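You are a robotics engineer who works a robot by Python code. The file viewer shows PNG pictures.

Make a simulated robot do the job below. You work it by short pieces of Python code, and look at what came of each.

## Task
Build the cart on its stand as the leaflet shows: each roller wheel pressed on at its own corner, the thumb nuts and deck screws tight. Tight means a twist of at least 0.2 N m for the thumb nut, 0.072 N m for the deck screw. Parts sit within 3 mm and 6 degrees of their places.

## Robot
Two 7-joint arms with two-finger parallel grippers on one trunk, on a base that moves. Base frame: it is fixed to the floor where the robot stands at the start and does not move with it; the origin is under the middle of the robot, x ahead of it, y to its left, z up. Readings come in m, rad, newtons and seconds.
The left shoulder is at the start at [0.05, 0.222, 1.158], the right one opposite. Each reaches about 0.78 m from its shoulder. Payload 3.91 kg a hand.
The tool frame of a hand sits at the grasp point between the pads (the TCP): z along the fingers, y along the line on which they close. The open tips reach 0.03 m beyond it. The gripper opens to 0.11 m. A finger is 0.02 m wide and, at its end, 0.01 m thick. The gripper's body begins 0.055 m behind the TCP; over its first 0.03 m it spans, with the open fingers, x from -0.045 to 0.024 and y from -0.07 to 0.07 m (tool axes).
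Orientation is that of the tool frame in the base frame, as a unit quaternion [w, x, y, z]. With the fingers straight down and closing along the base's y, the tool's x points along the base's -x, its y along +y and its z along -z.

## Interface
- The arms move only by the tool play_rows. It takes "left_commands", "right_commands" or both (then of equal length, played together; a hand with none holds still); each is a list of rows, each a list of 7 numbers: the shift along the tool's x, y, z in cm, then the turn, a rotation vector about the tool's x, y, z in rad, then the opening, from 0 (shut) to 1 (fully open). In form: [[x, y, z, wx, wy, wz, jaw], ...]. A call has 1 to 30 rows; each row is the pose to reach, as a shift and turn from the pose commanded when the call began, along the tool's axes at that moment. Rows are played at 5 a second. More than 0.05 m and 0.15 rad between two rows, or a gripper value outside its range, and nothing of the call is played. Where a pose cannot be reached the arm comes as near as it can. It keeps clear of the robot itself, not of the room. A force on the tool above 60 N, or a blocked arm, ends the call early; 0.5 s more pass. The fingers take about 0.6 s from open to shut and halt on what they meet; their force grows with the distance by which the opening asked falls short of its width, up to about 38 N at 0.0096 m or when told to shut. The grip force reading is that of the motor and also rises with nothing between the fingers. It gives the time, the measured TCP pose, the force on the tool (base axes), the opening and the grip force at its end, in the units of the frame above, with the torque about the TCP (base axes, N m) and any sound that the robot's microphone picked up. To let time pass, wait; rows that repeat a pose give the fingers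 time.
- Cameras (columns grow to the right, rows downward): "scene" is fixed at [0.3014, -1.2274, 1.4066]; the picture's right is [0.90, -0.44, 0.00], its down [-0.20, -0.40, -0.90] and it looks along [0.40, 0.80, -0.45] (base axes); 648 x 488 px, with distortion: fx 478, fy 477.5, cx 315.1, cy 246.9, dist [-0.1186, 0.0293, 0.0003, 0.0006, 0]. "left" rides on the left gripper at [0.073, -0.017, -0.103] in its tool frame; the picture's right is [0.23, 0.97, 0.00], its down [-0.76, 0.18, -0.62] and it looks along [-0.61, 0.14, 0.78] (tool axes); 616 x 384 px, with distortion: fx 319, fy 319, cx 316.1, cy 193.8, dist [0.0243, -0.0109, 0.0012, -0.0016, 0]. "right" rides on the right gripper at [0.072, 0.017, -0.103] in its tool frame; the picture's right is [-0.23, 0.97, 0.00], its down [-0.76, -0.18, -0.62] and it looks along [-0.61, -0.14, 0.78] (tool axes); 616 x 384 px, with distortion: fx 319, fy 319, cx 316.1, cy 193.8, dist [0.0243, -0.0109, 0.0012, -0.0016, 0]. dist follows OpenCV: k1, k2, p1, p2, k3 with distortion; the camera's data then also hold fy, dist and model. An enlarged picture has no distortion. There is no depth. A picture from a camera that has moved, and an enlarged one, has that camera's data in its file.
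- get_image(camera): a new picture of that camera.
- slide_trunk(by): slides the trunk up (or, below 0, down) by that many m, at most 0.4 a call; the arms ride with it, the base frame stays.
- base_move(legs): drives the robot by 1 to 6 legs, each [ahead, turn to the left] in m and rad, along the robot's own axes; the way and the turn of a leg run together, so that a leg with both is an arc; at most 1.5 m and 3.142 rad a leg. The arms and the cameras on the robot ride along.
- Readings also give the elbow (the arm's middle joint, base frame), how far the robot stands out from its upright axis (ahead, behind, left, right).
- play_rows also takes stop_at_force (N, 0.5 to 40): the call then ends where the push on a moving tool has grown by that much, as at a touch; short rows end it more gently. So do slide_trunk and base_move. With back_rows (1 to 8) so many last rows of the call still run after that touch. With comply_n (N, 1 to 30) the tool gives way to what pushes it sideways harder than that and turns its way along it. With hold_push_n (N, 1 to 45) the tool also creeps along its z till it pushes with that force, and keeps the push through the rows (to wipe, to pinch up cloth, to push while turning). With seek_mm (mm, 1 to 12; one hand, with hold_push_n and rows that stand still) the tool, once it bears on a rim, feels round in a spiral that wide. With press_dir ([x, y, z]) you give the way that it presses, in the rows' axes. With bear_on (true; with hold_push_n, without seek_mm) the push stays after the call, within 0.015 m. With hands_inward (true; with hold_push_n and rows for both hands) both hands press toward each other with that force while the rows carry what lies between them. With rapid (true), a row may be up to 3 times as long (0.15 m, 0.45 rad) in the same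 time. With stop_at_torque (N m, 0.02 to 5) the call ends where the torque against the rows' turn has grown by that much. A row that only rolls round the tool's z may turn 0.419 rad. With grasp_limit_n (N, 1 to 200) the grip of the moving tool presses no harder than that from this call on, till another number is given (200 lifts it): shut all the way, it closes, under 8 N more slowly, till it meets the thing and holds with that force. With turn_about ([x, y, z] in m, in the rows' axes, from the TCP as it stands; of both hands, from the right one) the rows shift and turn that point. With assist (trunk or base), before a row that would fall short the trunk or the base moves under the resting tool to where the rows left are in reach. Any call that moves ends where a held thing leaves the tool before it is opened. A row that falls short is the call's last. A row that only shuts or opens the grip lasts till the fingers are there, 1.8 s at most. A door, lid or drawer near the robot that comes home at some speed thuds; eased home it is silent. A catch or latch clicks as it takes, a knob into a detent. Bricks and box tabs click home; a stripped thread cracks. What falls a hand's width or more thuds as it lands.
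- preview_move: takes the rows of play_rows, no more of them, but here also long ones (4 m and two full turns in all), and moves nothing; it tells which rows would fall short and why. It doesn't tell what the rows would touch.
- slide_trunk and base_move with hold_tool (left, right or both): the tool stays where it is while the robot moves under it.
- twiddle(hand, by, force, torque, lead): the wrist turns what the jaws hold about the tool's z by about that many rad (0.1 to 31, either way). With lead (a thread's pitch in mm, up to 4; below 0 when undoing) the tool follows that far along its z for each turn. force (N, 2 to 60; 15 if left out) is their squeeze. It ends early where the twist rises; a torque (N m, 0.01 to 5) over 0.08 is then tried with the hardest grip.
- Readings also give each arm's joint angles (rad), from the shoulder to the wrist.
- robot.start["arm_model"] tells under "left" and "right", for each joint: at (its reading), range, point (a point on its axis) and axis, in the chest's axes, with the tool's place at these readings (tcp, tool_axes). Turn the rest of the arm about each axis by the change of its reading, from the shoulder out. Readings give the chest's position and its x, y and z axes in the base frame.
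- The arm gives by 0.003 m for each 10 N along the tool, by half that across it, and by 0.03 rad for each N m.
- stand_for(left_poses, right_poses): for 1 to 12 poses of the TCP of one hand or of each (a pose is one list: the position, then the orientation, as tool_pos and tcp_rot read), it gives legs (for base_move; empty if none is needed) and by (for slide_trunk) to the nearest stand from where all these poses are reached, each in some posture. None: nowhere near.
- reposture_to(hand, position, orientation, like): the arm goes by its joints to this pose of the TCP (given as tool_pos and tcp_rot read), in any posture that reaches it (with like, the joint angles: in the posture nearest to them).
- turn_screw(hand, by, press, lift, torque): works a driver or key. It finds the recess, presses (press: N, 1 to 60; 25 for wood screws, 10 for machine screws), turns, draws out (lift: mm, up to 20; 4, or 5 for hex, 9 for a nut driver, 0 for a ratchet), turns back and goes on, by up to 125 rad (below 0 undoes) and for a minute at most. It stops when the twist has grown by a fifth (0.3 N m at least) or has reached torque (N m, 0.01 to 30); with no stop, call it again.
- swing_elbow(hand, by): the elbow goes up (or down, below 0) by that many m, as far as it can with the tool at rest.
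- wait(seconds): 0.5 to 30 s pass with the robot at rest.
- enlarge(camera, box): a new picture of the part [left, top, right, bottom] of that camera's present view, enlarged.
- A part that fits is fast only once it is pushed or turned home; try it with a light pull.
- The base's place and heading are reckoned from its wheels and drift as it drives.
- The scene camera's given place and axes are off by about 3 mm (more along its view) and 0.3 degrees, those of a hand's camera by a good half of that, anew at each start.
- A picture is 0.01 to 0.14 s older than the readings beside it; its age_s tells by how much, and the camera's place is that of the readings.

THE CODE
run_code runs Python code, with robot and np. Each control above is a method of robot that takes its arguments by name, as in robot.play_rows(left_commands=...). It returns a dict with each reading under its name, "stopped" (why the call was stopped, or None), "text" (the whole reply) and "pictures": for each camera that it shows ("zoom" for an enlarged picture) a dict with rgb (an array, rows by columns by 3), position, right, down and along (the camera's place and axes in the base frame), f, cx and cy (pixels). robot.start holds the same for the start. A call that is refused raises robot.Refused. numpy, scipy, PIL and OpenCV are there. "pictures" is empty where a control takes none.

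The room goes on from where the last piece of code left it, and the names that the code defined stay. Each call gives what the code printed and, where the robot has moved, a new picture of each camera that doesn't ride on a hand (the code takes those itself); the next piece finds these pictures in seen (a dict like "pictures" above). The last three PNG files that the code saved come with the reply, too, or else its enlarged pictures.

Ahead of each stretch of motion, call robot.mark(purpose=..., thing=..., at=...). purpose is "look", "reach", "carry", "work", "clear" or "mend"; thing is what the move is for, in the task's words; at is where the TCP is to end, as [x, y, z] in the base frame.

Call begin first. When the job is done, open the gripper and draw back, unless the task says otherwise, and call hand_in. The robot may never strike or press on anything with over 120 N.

Request:
begin()

```text
The code runs in /workdir/runs/start0.
time: 0.0
left_tool_pos: [0.3994, 0.0559, 1.1326]
left_tcp_rot: [0.0, -0.001, 1.0, 0.0]
left_ft_force: [0.0, -0.3, -0.3]
left_torque: [0.03, 0.01, 0.02]
left_finger_gap: 0.1099
left_finger_force: 0.2
left_joint angles: [1.979, 0.415, -1.536, 1.681, -1.175, 1.723, -1.838]
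left_elbow: [0.3078, 0.325, 1.2693]
right_tool_pos: [0.3473, -0.3099, 1.1023]
right_tcp_rot: [0.0, 0.0, 1.0, -0.001]
right_ft_force: [0.2, -0.1, -0.4]
right_torque: [-0.02, -0.05, 0.02]
right_finger_gap: 0.1102
right_finger_force: 0.0
right_joint angles: [1.55, 1.225, -1.054, 2.053, -1.332, 2.011, -2.264]
right_elbow: [0.1648, -0.4948, 1.1644]
trunk travel left (down, up): [-0.4, 0.082]
robot x, y, heading: [0.0002, 0.0044, -0.001]
stands out: [0.445, 0.293, 0.381, 0.565]
chest position: [-0.0009, 0.0002, 1.1583]
chest axes: [[1.0, 0.0, 0.0], [0.0, 1.0, 0.0], [0.0, 0.0, 1.0]]
at 0 s; pictures: scene
```

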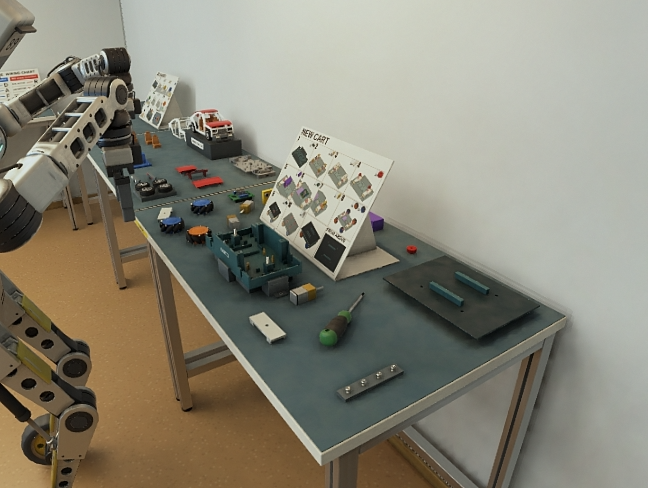

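```python
from PIL import Image
import cv2
def sv(p,name,s=1):
    im=Image.fromarray(p['rgb'])
    if s!=1: im=im.resize((int(im.width*s),int(im.height*s)),Image.LANCZOS)
    im.save(name)
print(robot.start.keys())
for k,v in robot.start.items():
    if k not in('pictures','text'): print(k,v)
z=robot.enlarge(camera='scene',box=[250,120,410,290]); print(z.keys(), z['text'])
sv(z['pictures']['zoom'],'a.png')
l=robot.get_image(camera='left'); sv(l['pictures']['left'],'l.png',1.5)
r=robot.get_image(camera='right'); sv(r['pictures']['right'],'r.png',1.5)
print({k:v for k,v in r['pictures']['right'].items() if k!='rgb'})
print({k:(v if k!='rgb' else v.shape) for k,v in z['pictures']['zoom'].items()})
```

```text
dict_keys(['stopped', 'text', 'time', 'left_tool_pos', 'left_tcp_rot', 'left_ft_force', 'left_torque', 'left_finger_gap', 'left_finger_force', 'left_joint angles', 'left_elbow', 'right_tool_pos', 'right_tcp_rot', 'right_ft_force', 'right_torque', 'right_finger_gap', 'right_finger_force', 'right_joint angles', 'right_elbow', 'trunk travel left (down, up)', 'robot x, y, heading', 'stands out', 'chest position', 'chest axes', 'pictures', 'arm_model'])
stopped None
time 0.0
left_tool_pos [0.3994, 0.0559, 1.1326]
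left_tcp_rot [0.0, -0.001, 1.0, 0.0]
left_ft_force [0.0, -0.3, -0.3]
left_torque [0.03, 0.01, 0.02]
left_finger_gap 0.1099
left_finger_force 0.2
left_joint angles [1.979, 0.415, -1.536, 1.681, -1.175, 1.723, -1.838]
left_elbow [0.3078, 0.325, 1.2693]
right_tool_pos [0.3473, -0.3099, 1.1023]
right_tcp_rot [0.0, 0.0, 1.0, -0.001]
right_ft_force [0.2, -0.1, -0.4]
right_torque [-0.02, -0.05, 0.02]
right_finger_gap 0.1102
right_finger_force 0.0
right_joint angles [1.55, 1.225, -1.054, 2.053, -1.332, 2.011, -2.264]
right_elbow [0.1648, -0.4948, 1.1644]
trunk travel left (down, up) [-0.4, 0.082]
robot x, y, heading [0.0002, 0.0044, -0.001]
stands out [0.445, 0.293, 0.381, 0.565]
chest position [-0.0009, 0.0002, 1.1583]
chest axes [[1.0, 0.0, 0.0], [0.0, 1.0, 0.0], [0.0, 0.0, 1.0]]
arm_model {'left': {'at': [1.9792, 0.41626, -1.53537, 1.68128, -1.17373, 1.72247, -1.83731], 'range': [[-1.15192, 2.96706], [-0.40143, 2.56563], [-2.56563, 2.56563], [0.03491, 2.51327], [-2.86234, 2.86234], [-2.00713, 2.00713], [-3.00197, 3.00197]], 'point': [[0.05, 0.1578, 0.0], [0.05, 0.2222, 0.0], [0.1249, 0.2583, 0.0324], [0.3069, 0.3243, 0.112], [0.3486, 0.2425, 0.1336], [0.3999, 0.0558, 0.1634], [0.3999, 0.0558, 0.1084]], 'axis': [[0.0, -1.0, 0.0], [-0.3972, 0.0, 0.9177], [-0.8394, -0.4043, -0.3633], [0.4101, -0.0325, -0.9115], [-0.262, 0.953, -0.1518], [0.9642, 0.2651, 0.0001], [-0.0003, 0.0007, 1.0]], 'slides': [False, False, False, False, False, False, False], 'tcp': [0.3999, 0.0557, -0.0266], 'tool_axes': [[-1.0, -0.0017, -0.0003], [-0.0017, 1.0, -0.0007], [0.0003, -0.0007, -1.0]]}, 'right': {'at': [1.5495, 1.22592, -1.05418, 2.05163, -1.33151, 2.00992, -2.26352], 'range': [[-1.15192, 2.96706], [-0.40143, 2.56563], [-2.56563, 2.56563], [0.03491, 2.51327], [-2.86234, 2.86234], [-2.00713, 2.00713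], [-3.00197, 3.00197]], 'point': [[0.05, -0.1578, 0.0], [0.05, -0.2222, 0.0], [0.0802, -0.3063, -0.0006], [0.1672, -0.4964, 0.0074], [0.2341, -0.4463, 0.0509], [0.3474, -0.31, 0.1343], [0.3474, -0.3099, 0.0793]], 'axis': [[0.0, -1.0, 0.0], [-0.0214, 0.0, -0.9998], [0.338, -0.9411, -0.0072], [-0.4462, -0.167, 0.8792], [0.5783, 0.6959, 0.4257], [-0.7693, 0.6389, 0.0005], [0.0, 0.0008, -1.0]], 'slides': [False, False, False, False, False, False, False], 'tcp': [0.3474, -0.3098, -0.0557], 'tool_axes': [[-1.0, 0.0005, 0.0], [0.0005, 1.0, 0.0008], [0.0, 0.0008, -1.0]]}}
dict_keys(['stopped', 'text', '2.83 times; it has an f, cx and cy of its own', 'pictures']) 2.83 times; it has an f, cx and cy of its own
{'position': array([ 0.2748, -0.2924,  1.2057]), 'right': array([0.2278, 0.9737, 0.0028]), 'down': array([ 0.7619, -0.1799,  0.6222]), 'along': array([ 0.6064, -0.1397, -0.7828]), 'f': 319.0, 'cx': 316.1, 'cy': 193.8, 'fy': 319.0, 'dist': array([ 0.0243, -0.0109,  0.0012, -0.0016,  0.    ]), 'model': 'radial', 'age_s': 0.046}
{'position': array([ 0.3014, -1.2274,  1.4066]), 'right': array([ 0.8956, -0.4449,  0.    ]), 'down': array([-0.1984, -0.3995, -0.895 ]), 'along': array([ 0.3982,  0.8016, -0.446 ]), 'f': 1354.6, 'cx': 280.9, 'cy': 364.6, 'age_s': 0.055, 'rgb': (488, 648, 3)}
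at 0 s; pictures: a.png, l.png, r.png
```

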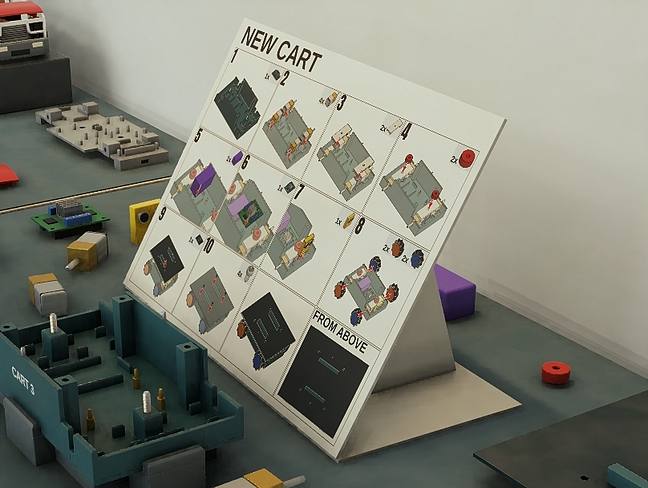

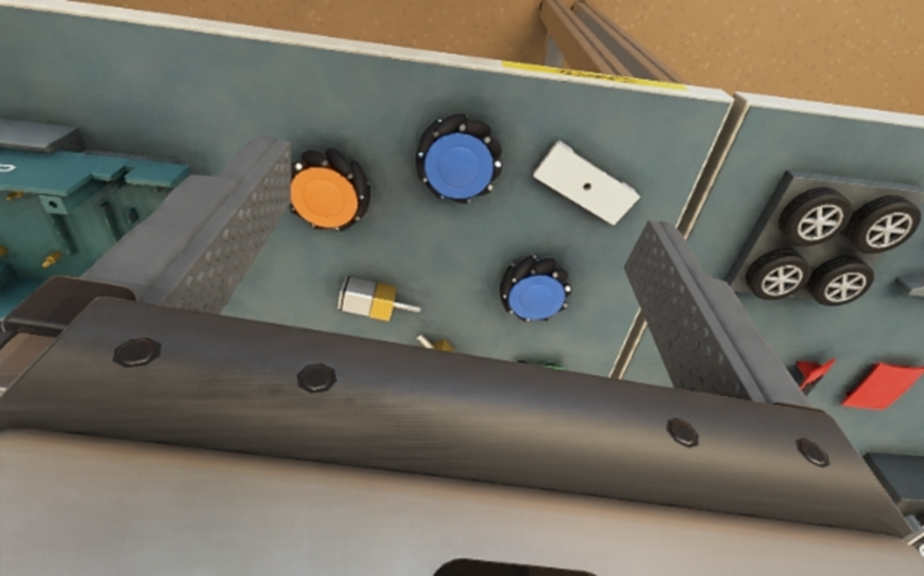

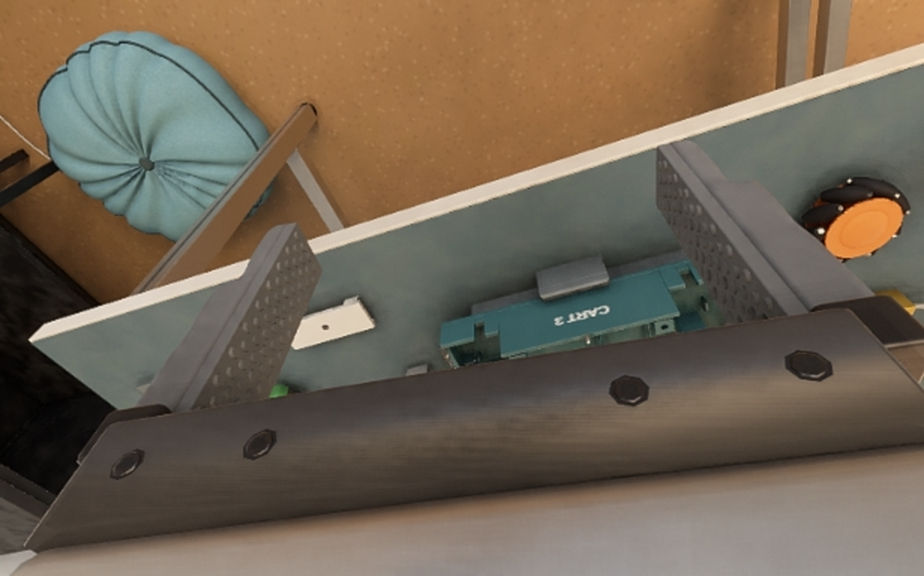

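```python
def zoom(cam,box,name=None,s=1):
    z=robot.enlarge(camera=cam,box=[float(b) for b in box]); p=z['pictures']['zoom']
    if name: sv(p,name,s)
    return p
def zc(cam,cx,cy,w,name=None,s=1):
    W,H=(648,488) if cam=='scene' else (616,384)
    h=w*H/W
    return zoom(cam,[cx-w/2,cy-h/2,cx+w/2,cy+h/2],name,s)
zc('scene',315,165,80,'a.png',1.8)
zc('scene',355,185,80,'b.png',1.8)
zc('scene',305,200,80,'c.png',1.8)
```

```text
at 0 s; pictures: a.png, b.png, c.png
```

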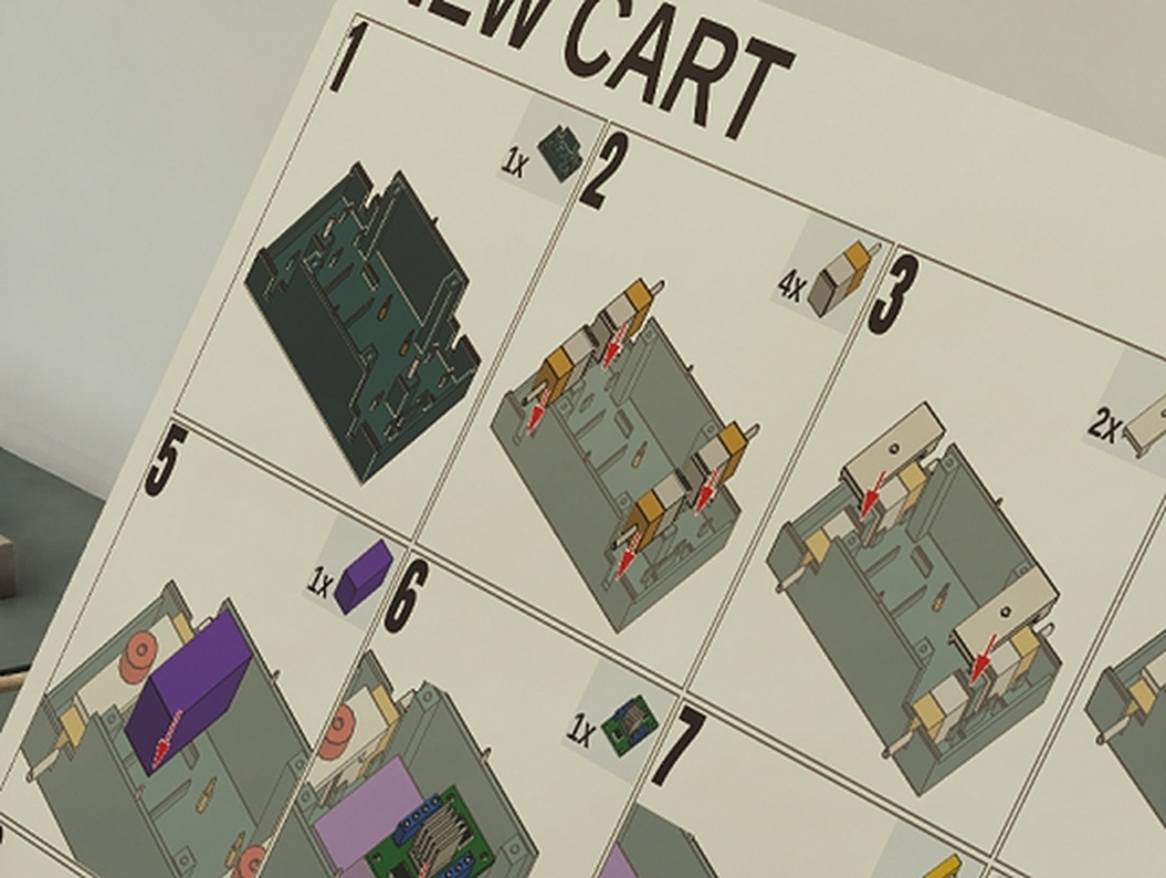

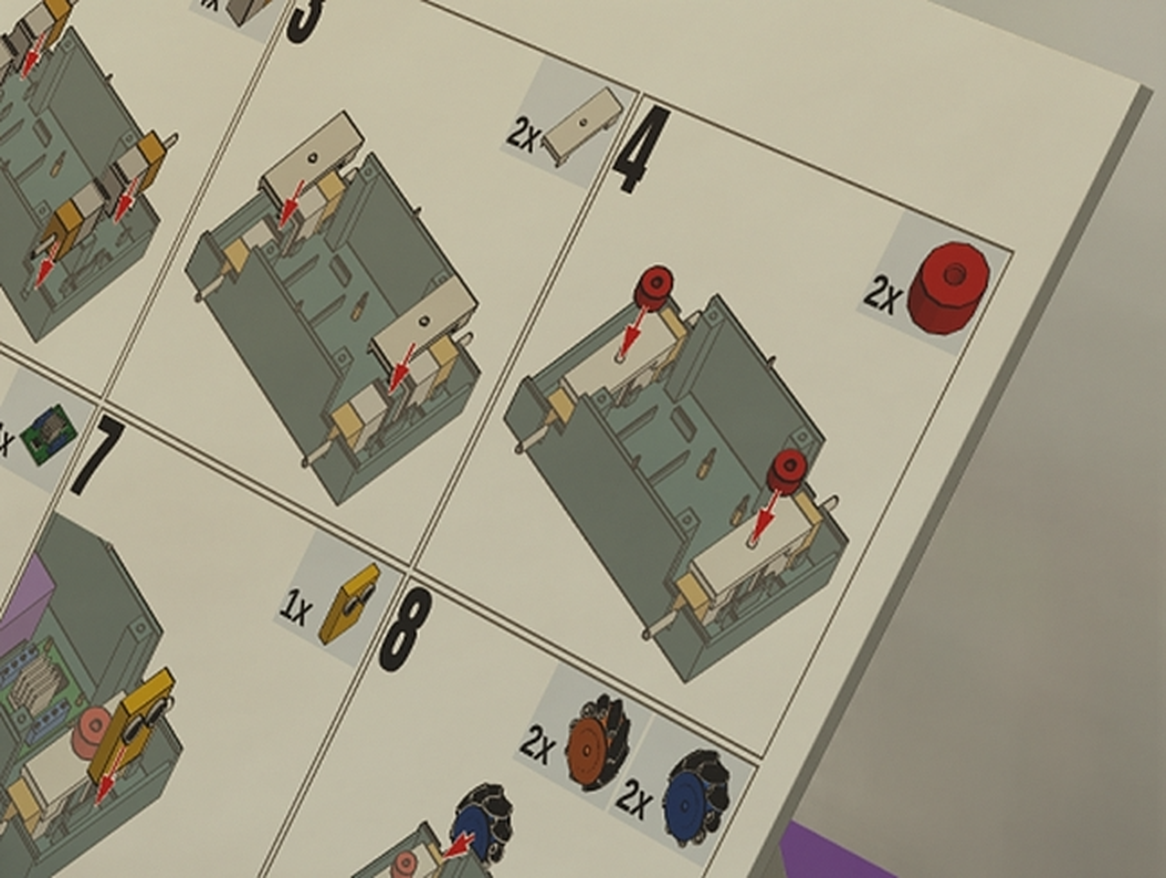

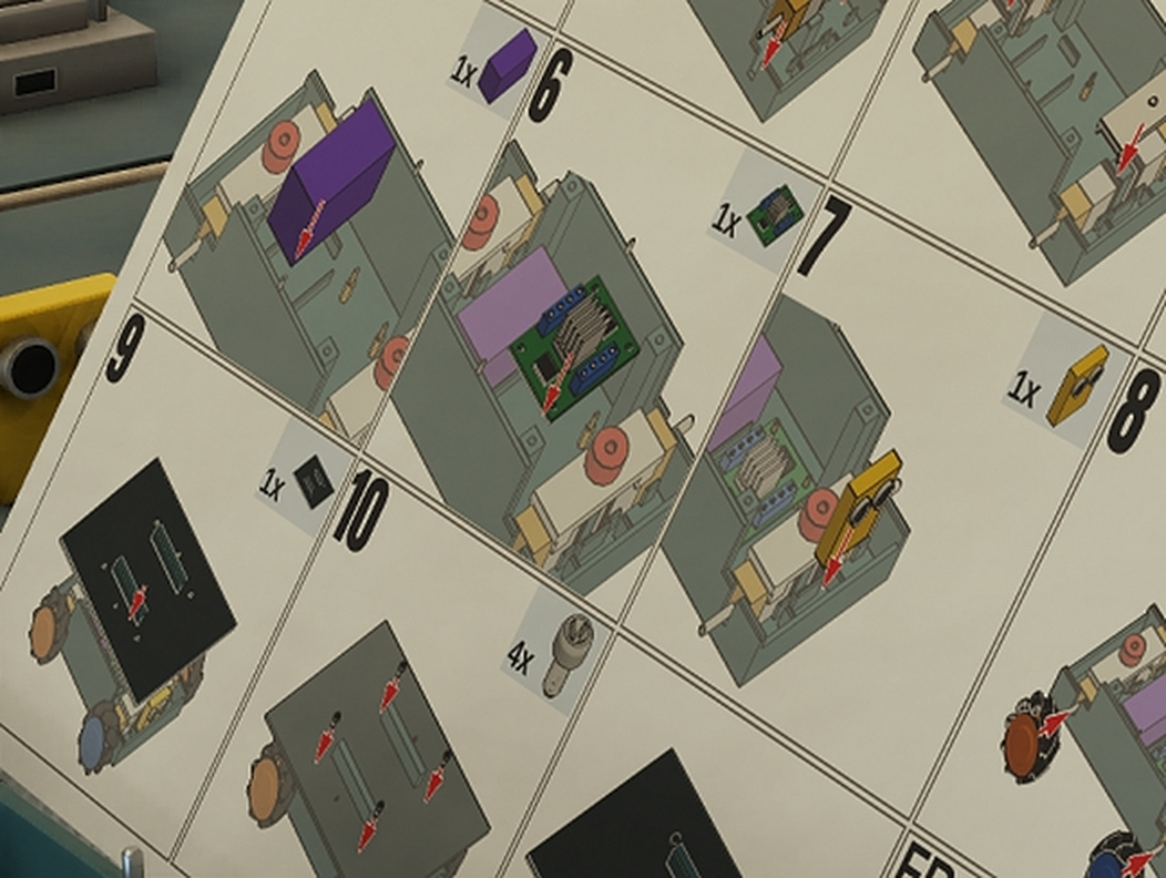

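```python
zc('scene',340,225,70,'a.png',1.8)
zc('scene',310,240,70,'b.png',1.8)
zc('scene',255,260,108,'c.png',1.8)
```

```text
at 0 s; pictures: a.png, b.png, c.png
```

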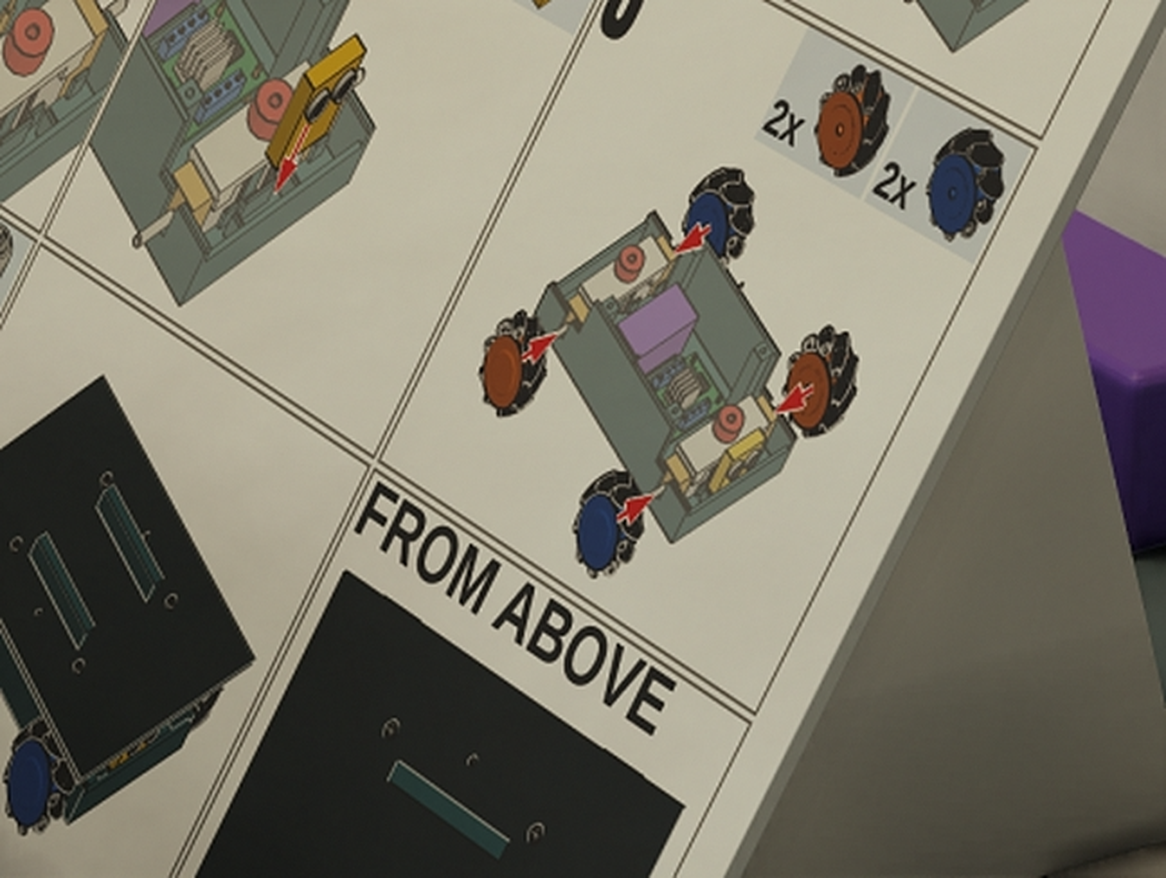

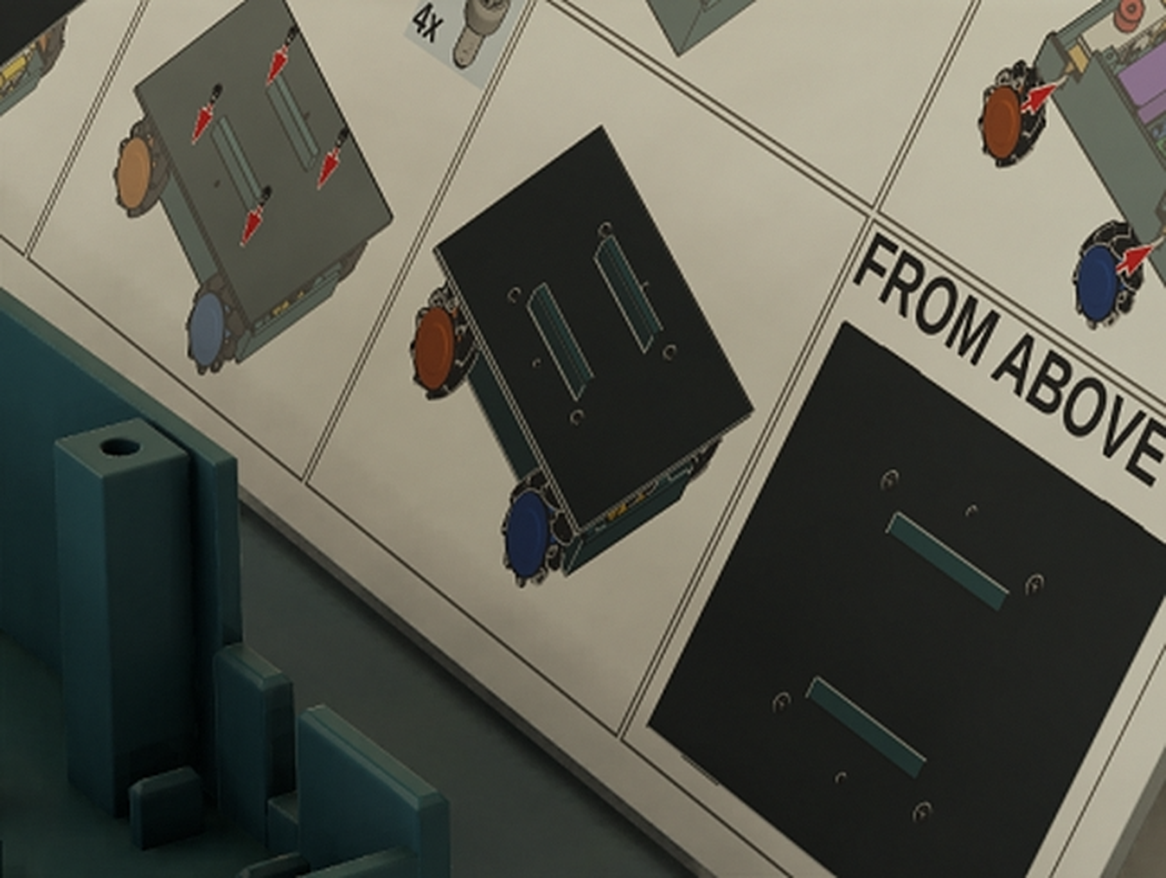

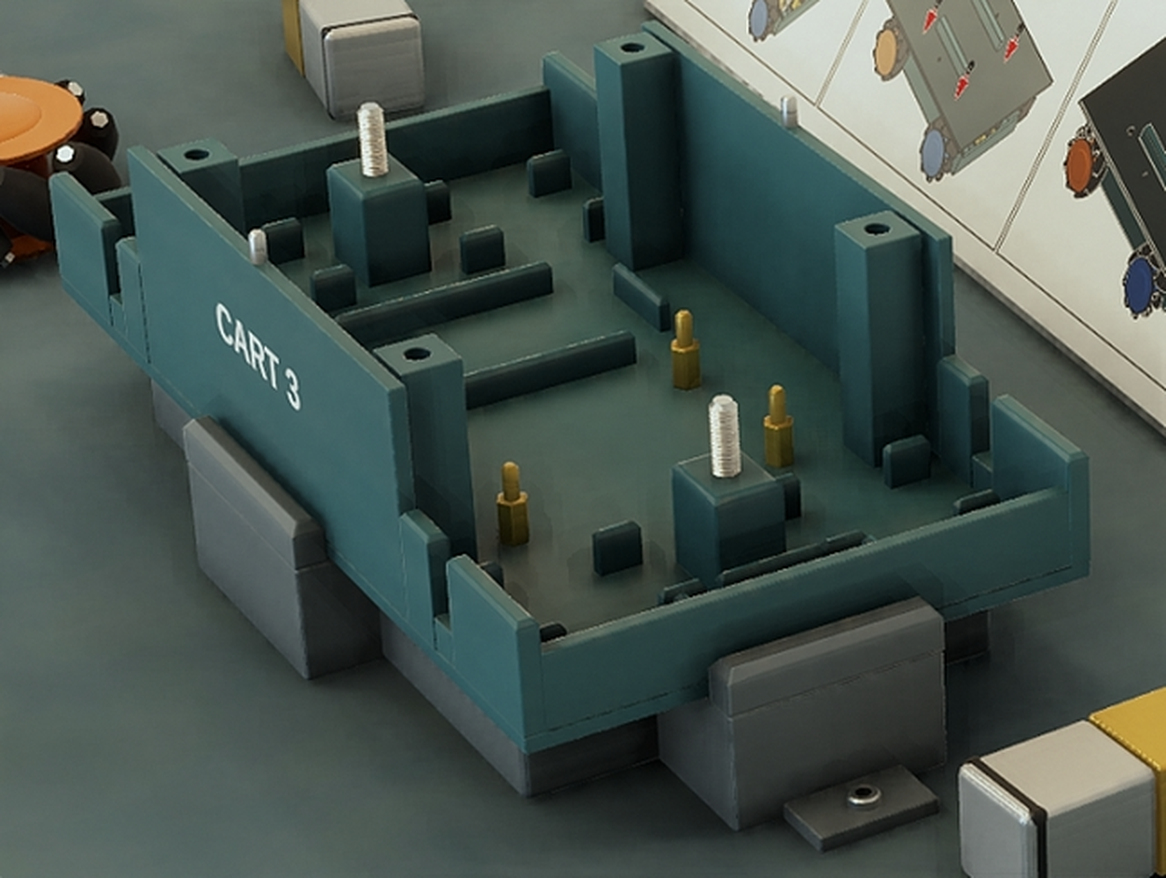

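```python
zc('scene',215,215,130,'a.png',1.8)
zc('scene',325,335,180,'b.png',1.8)
zc('scene',450,280,200,'c.png',1.8)
```

```text
at 0 s; pictures: a.png, b.png, c.png
```

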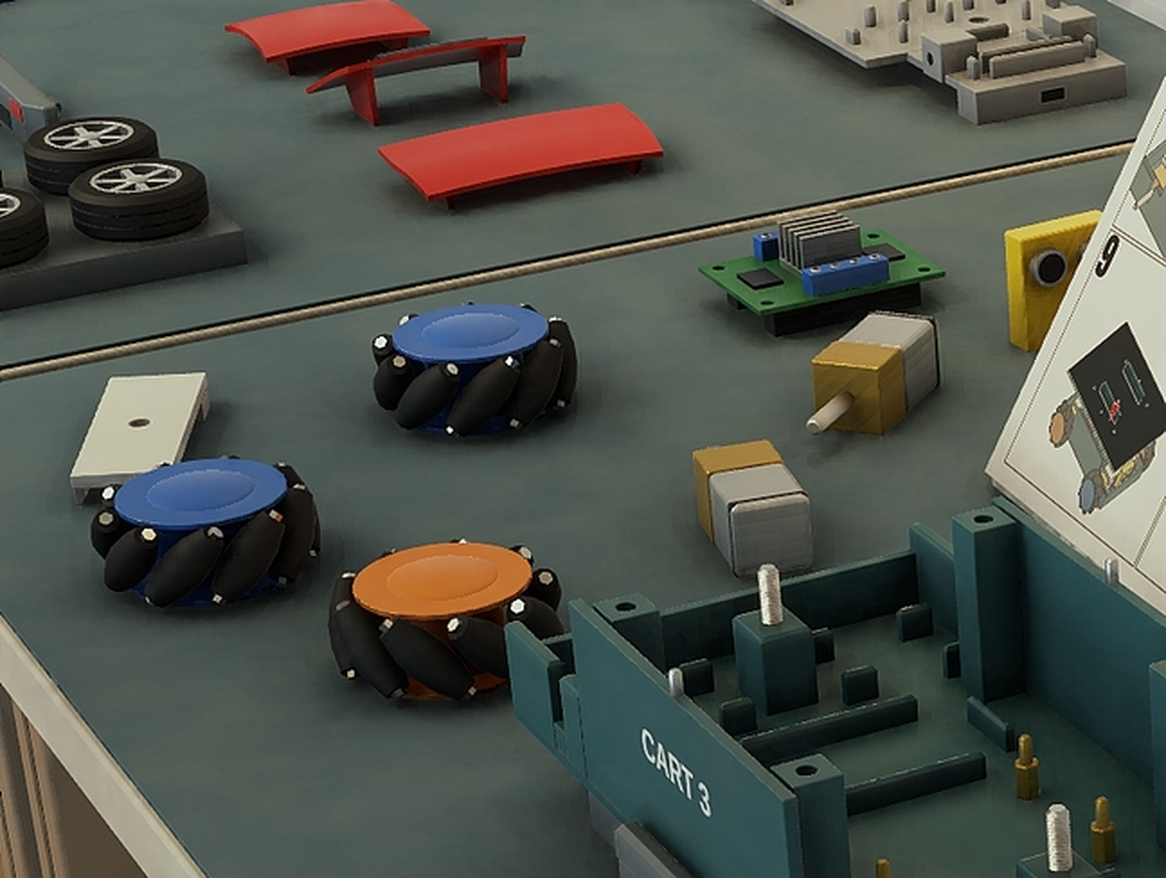

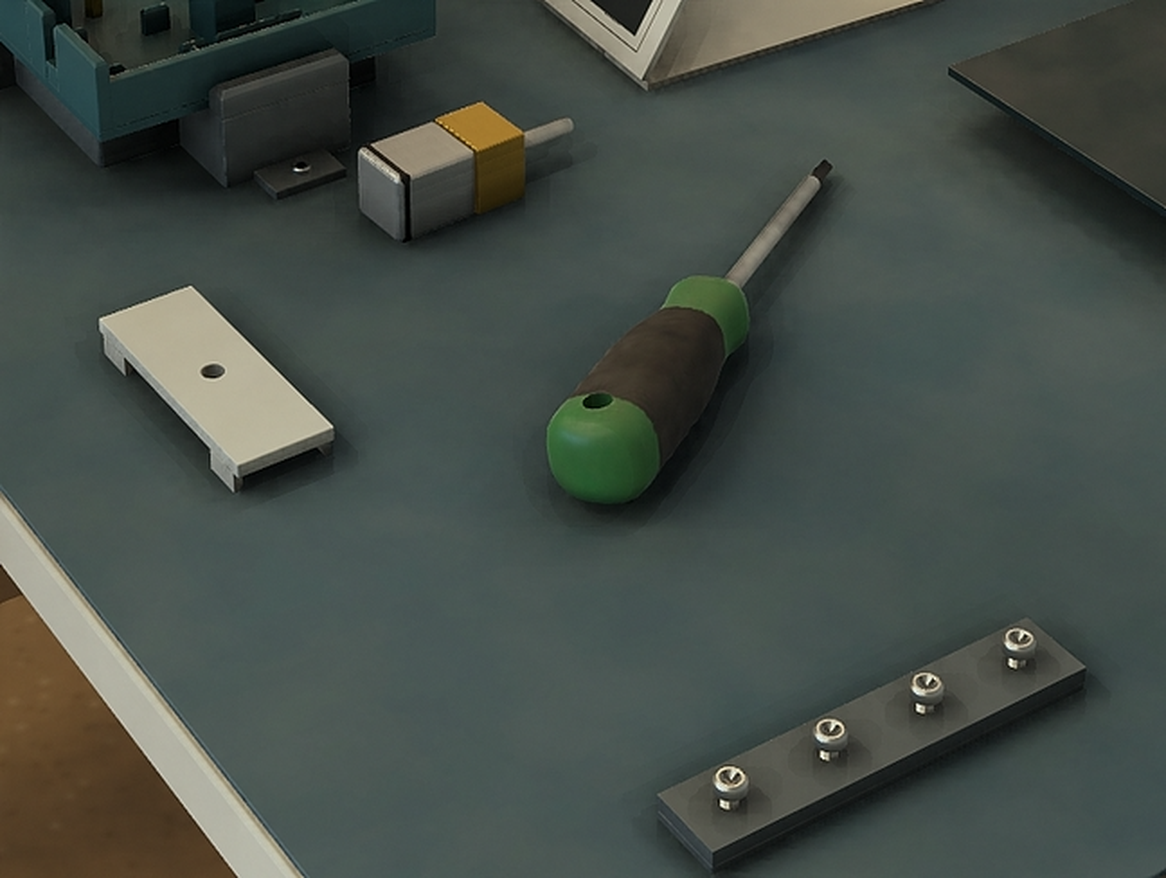

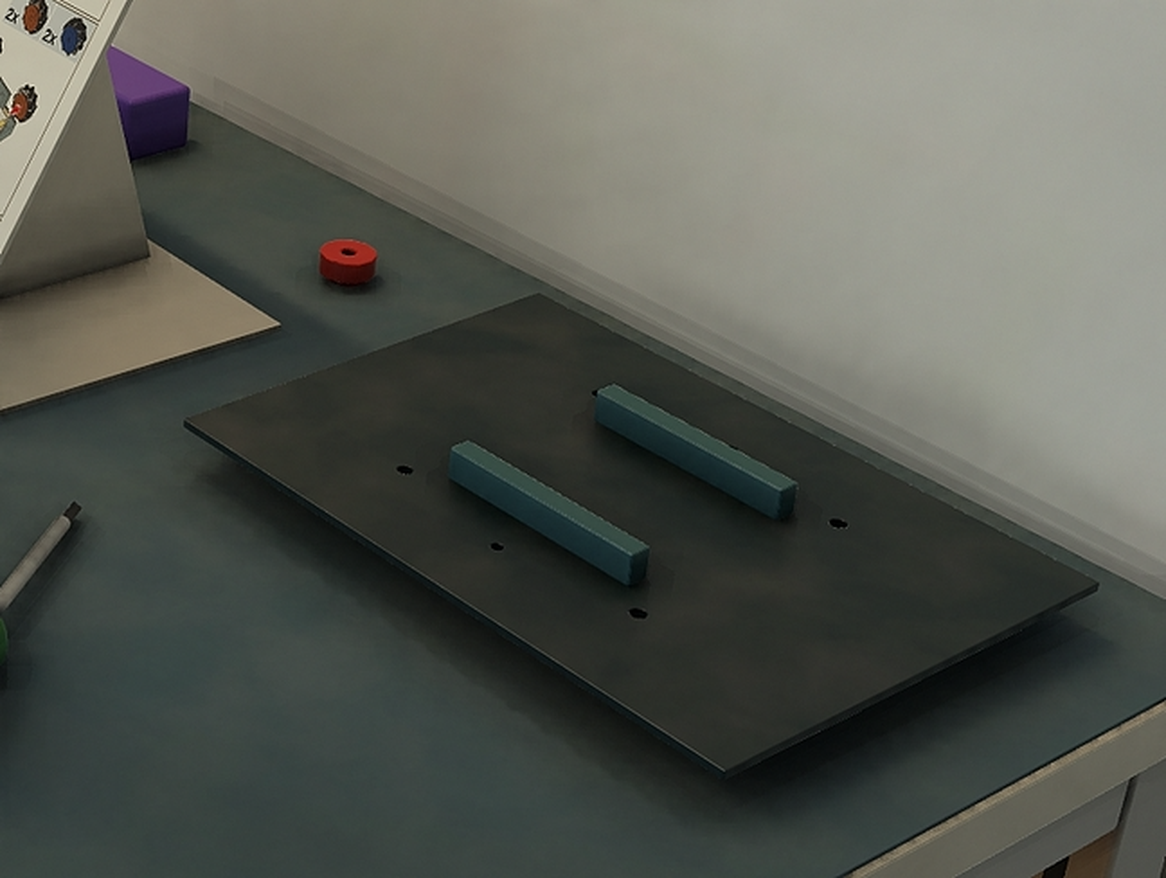

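```python
import pickle, os
from scipy.spatial.transform import Rotation as Rot
from PIL import ImageDraw
np.set_printoptions(precision=4,suppress=True,linewidth=150)
def camR(p):
    return np.array([p['right'],p['down'],p['along']],float).T
def ray(p,u,v):
    fx=p['f']; fy=p.get('fy',fx)
    if 'dist' in p and p['dist'] is not None:
        K=np.array([[fx,0,p['cx']],[0,fy,p['cy']],[0,0,1.]])
        x,y=cv2.undistortPoints(np.array([[[u,v]]],float),K,np.array(p['dist'],float))[0,0]
    else: x,y=(u-p['cx'])/fx,(v-p['cy'])/fy
    d=camR(p)@np.array([x,y,1.]); return np.array(p['position'],float),d/np.linalg.norm(d)
def onz(p,u,v,z):
    o,d=ray(p,u,v); return o+d*(z-o[2])/d[2]
def proj(p,X):
    X=np.atleast_2d(np.array(X,float)); c=np.linalg.solve(camR(p),(X-np.array(p['position'])).T).T
    x=c[:,0]/c[:,2]; y=c[:,1]/c[:,2]
    if 'dist' in p and p['dist'] is not None:
        k1,k2,p1,p2,k3=p['dist']; r2=x*x+y*y; k=1+k1*r2+k2*r2**2+k3*r2**3
        x,y=x*k+2*p1*x*y+p2*(r2+2*x*x), y*k+p1*(r2+2*y*y)+2*p2*x*y
    return np.stack([p['f']*x+p['cx'],p.get('fy',p['f'])*y+p['cy']],1)
def tri(obs):
    A=np.zeros((3,3));b=np.zeros(3);rs=[]
    for p,u,v in obs:
        o,d=ray(p,u,v);M=np.eye(3)-np.outer(d,d);A+=M;b+=M@o;rs.append((o,M))
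    X=np.linalg.solve(A,b); return X,[round(float(np.linalg.norm(M@(X-o)))*1000,2) for o,M in rs]
def grid(p,name,s=2,step=50,crop=None):
    im=Image.fromarray(p['rgb']); x0=y0=0
    if crop: im=im.crop(crop); x0,y0=crop[:2]
    im=im.resize((int(im.width*s),int(im.height*s)),Image.LANCZOS); d=ImageDraw.Draw(im)
    for x in range(0,700,step):
        X=(x-x0+.5)*s-.5; d.line([X,0,X,8],fill=(255,255,0)); d.text((X+2,8),str(x),fill=(255,255,0))
    for y in range(0,500,step):
        Y=(y-y0+.5)*s-.5; d.line([0,Y,8,Y],fill=(255,255,0)); d.text((10,Y-4),str(y),fill=(255,255,0))
    im.save(name)
S0=robot.get_image(camera='scene')['pictures']['scene']
L0=l['pictures']['left'];R0=r['pictures']['right']
zl=zoom('left',[180,60,440,222]); grid(zl,'a.png',2)
zs=zc('scene',200,215,110); grid(zs,'b.png',2)
zr=zoom('right',[180,130,480,317]); grid(zr,'c.png',2)
print(zl['rgb'].shape)
```

```text
(385, 616, 3)
at 0 s; pictures: a.png, b.png, c.png
```

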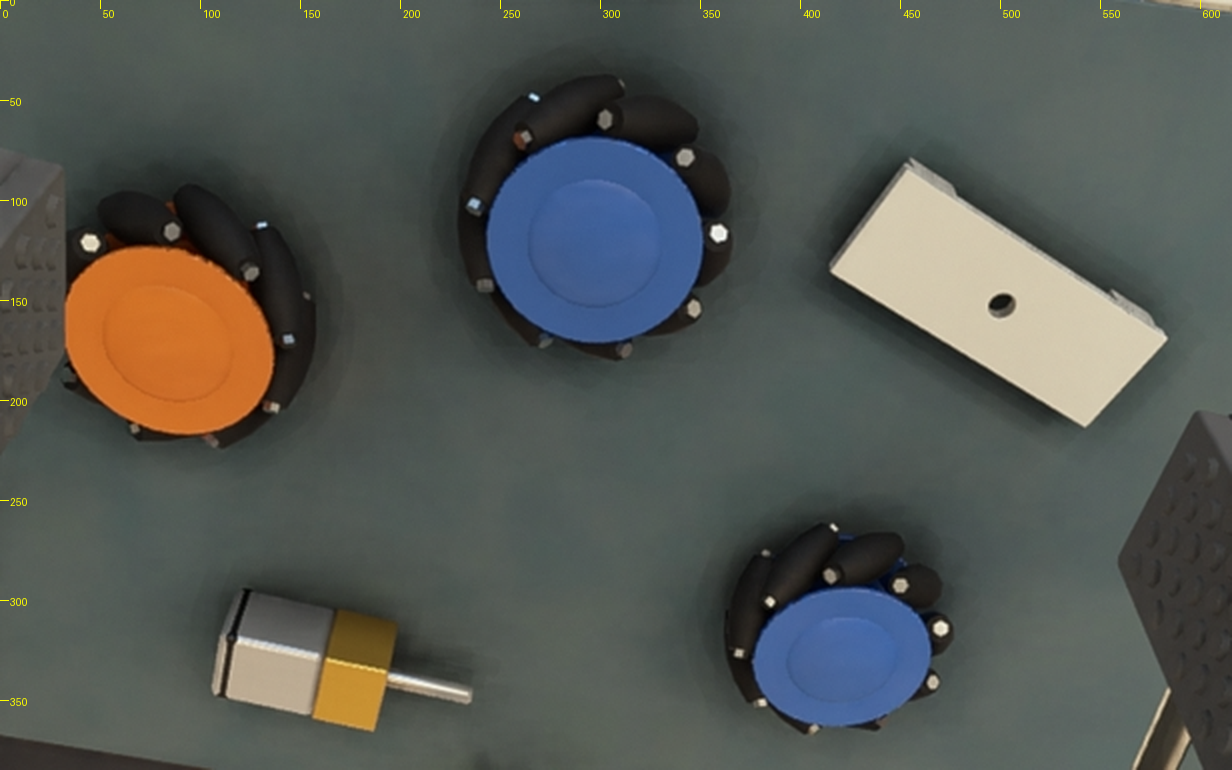

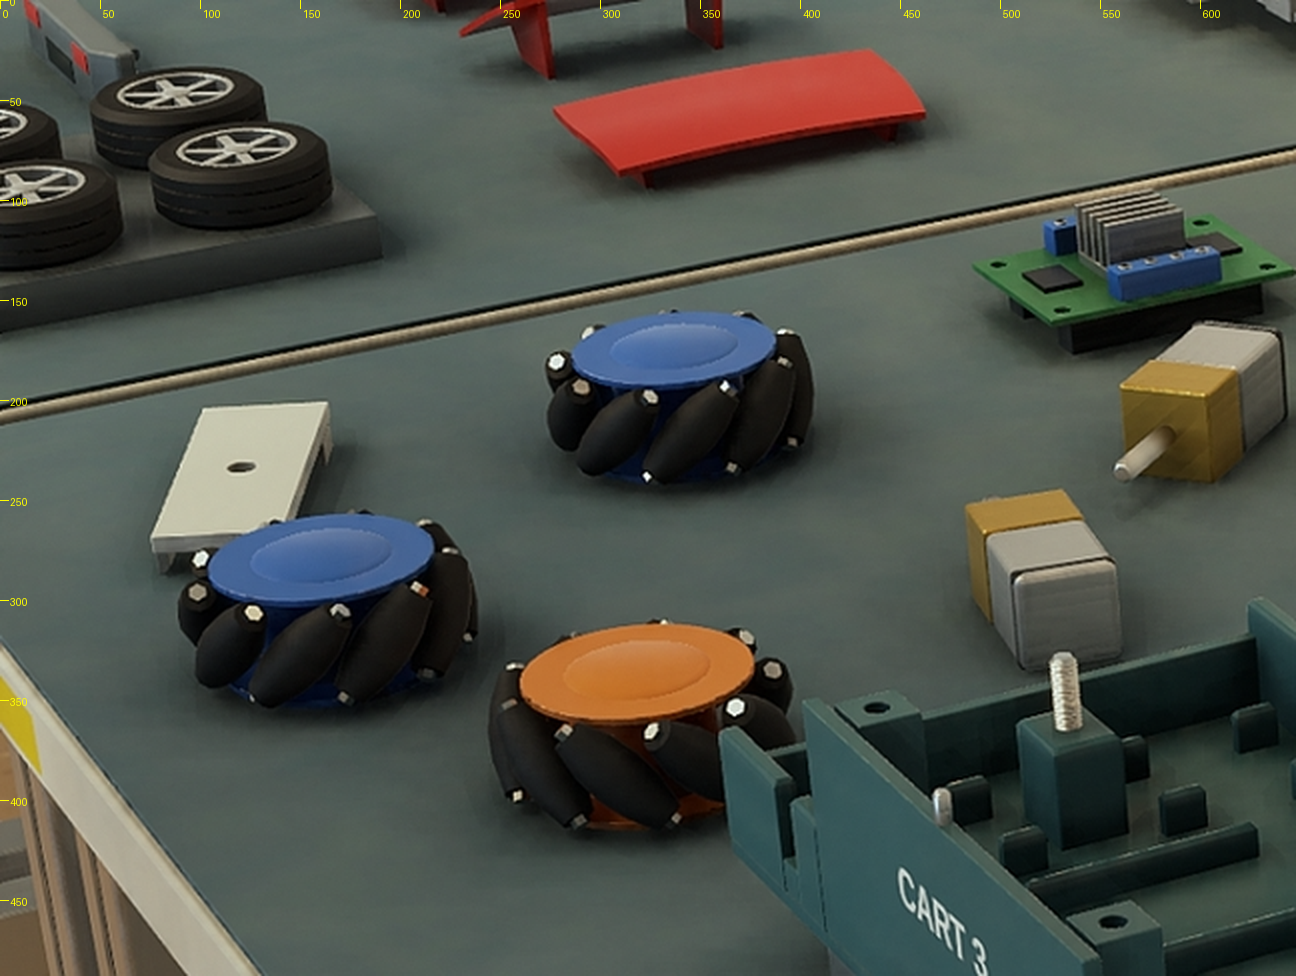

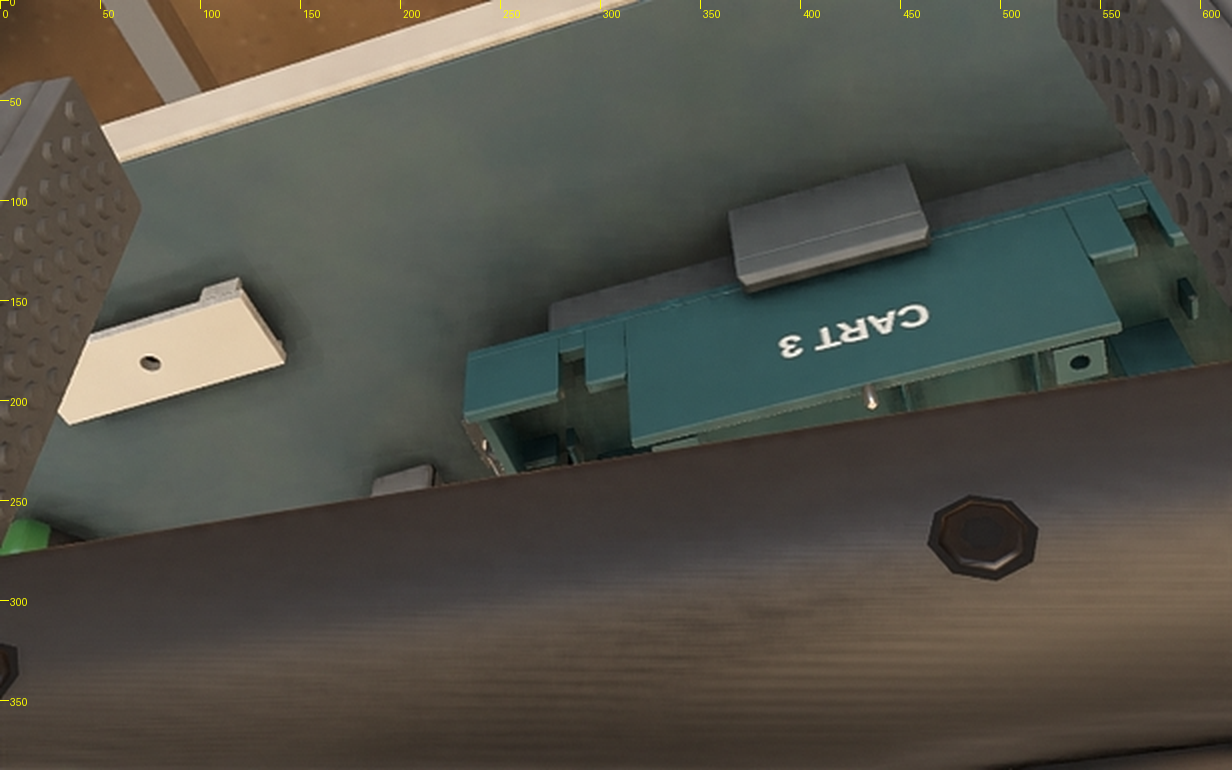

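```python
def D(p,x,y,s=2): return (p,(x+.5)/s-.5,(y+.5)/s-.5)
print('blue1',tri([D(zl,595,240),D(zs,321,557)]))
print('blue2',tri([D(zl,842,657),D(zs,674,348)]))
print('orange',tri([D(zl,168,340),D(zs,637,672)]))
print('clampL',tri([D(zl,1001,304),D(zs,241,467)]))
print('motor tip',tri([D(zl,471,695),D(zs,985,497)]))
print('post',tri([D(zr,1080,362),D(zs,877,708)]))
print('pin',tri([D(zr,872,406),D(zs,942,790)]))
zs2=zc('scene',325,335,180)
print('clampR',tri([D(zr,150,362),D(zs2,212,371,1.8)]))
def ortho(p,z,x0,x1,y0,y1,res,name=None,gridstep=None):
    # image: up = +x, left = +y
    xs=np.arange(x1,x0,-res); ys=np.arange(y1,y0,-res)
    XX,YY=np.meshgrid(xs,ys,indexing='ij')
    P=np.stack([XX.ravel(),YY.ravel(),np.full(XX.size,z)],1)
    uv=proj(p,P).astype(np.float32)
    im=cv2.remap(p['rgb'],uv[:,0].reshape(XX.shape),uv[:,1].reshape(XX.shape),cv2.INTER_CUBIC)
    if name:
        I=Image.fromarray(im); d=ImageDraw.Draw(I,'RGBA')
        if gridstep:
            for x in np.arange(np.ceil(x0/gridstep)*gridstep,x1,gridstep):
                Y=(x1-x)/res; d.line([0,Y,I.width,Y],fill=(255,255,0,70)); d.text((2,Y-10),'%.3f'%x,fill=(255,255,0))
            for y in np.arange(np.ceil(y0/gridstep)*gridstep,y1,gridstep):
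                X=(y1-y)/res; d.line([X,0,X,I.height],fill=(255,255,0,70)); d.text((X+2,2),'%.3f'%y,fill=(255,255,0))
        I.save(name)
    return im
```

```text
blue1 (array([0.486 , 0.0633, 0.8733]), [0.4, 0.4])
blue2 (array([0.6003, 0.1654, 0.874 ]), [1.39, 1.39])
orange (array([ 0.5385, -0.0405,  0.8742]), [0.53, 0.53])
clampL (array([0.4858, 0.1758, 0.8561]), [1.04, 1.04])
motor tip (array([0.6524, 0.0573, 0.8616]), [1.52, 1.52])
post (array([ 0.5538, -0.2061,  0.9315]), [1.43, 1.43])
pin (array([ 0.5504, -0.2655,  0.9389]), [1.24, 1.24])
clampR (array([ 0.5544, -0.5069,  0.8585]), [0.49, 0.49])
at 0 s; pictures: 018_zoom.png
```

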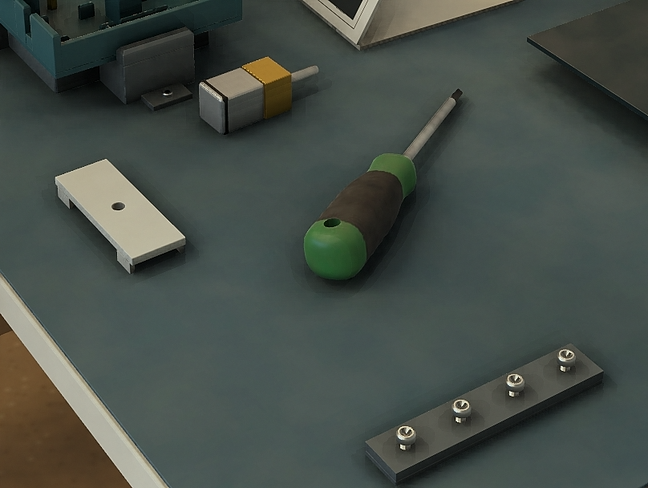

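```python
zw=zoom('scene',[130,110,580,449])
_=ortho(S0,0.85,0.38,1.16,-0.95,0.35,0.001,'a.png',0.1)
for n,(u,v) in dict(lfBL=(260,219),lfBR=(335,280),base=(400,260),tableNear=(321,452),tableFar=(567,316),nut=(411,251),bat=(383,229)).items(): print(n,onz(S0,u,v,0.85))
```

```text
lfBL [0.7346 0.012  0.85  ]
lfBR [ 0.7634 -0.3999  0.85  ]
base [ 0.9547 -0.3862  0.85  ]
tableNear [ 0.5153 -0.8155  0.85  ]
tableFar [ 1.1238 -0.7484  0.85  ]
nut [ 1.0092 -0.3582  0.85  ]
bat [ 1.0211 -0.2106  0.85  ]
at 0 s; pictures: a.png
```

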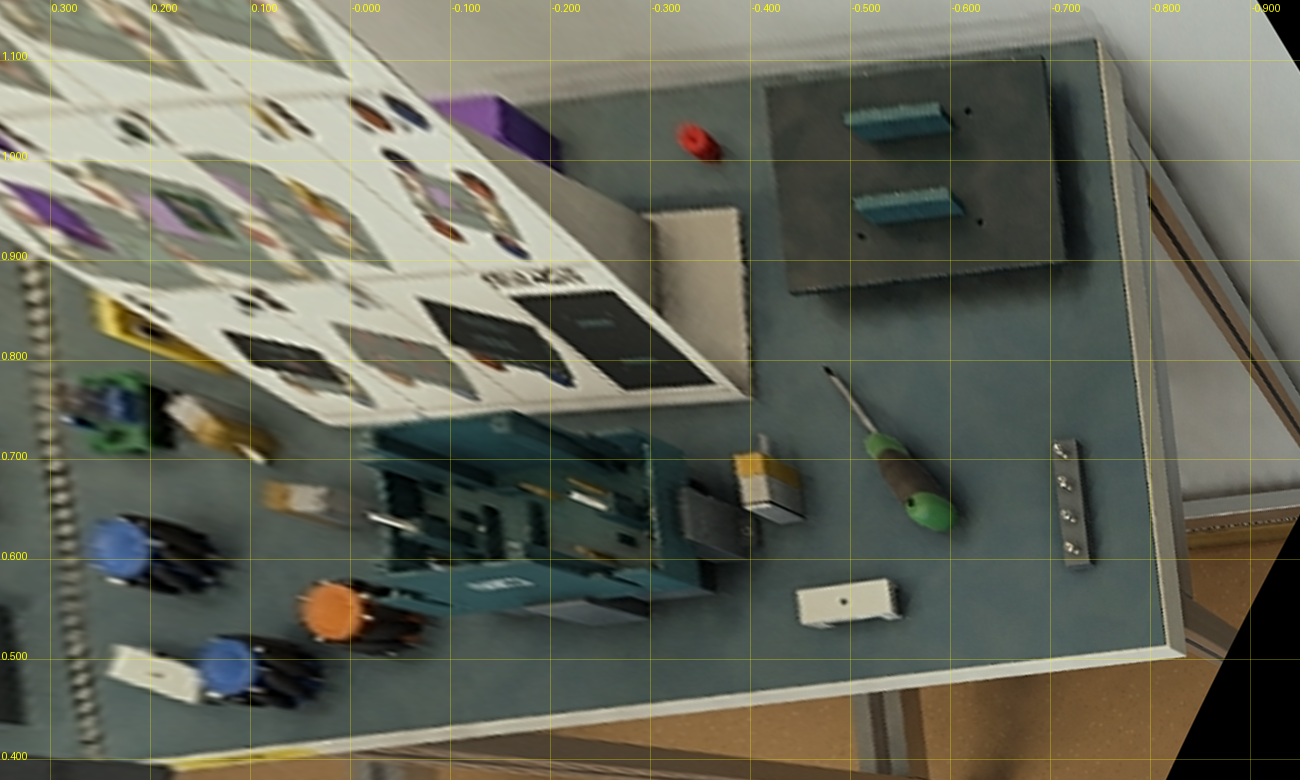

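```python
def onplane(p,u,v,P0,n):
    o,d=ray(p,u,v); return o+d*((P0-o)@n)/(d@n)
BL=onz(S0,260,219,0.85);BR=onz(S0,335,280,0.85); e=(BL-BR)/np.linalg.norm(BL-BR)
print(e,np.linalg.norm(BL-BR),onplane(S0,394,161,BR,e),onplane(S0,302,127,BL,e))
zz=zoom('scene',[0,0,324,244]);grid(zz,'a.png',1.6)
zz=zoom('scene',[0,220,356,488]);grid(zz,'b.png',1.6)
zz=zc('scene',385,235,90);grid(zz,'c.png',1.6)
print(onplane(zz,*D(zz,500,300,1.6)[1:],BR,e))
```

```text
[-0.0697  0.9976  0.    ] 0.41288700083255025 [ 0.9119 -0.3895  1.1093] [0.8799 0.0221 1.1069]
[ 0.895  -0.3907  0.9533]
at 0 s; pictures: a.png, b.png, c.png
```

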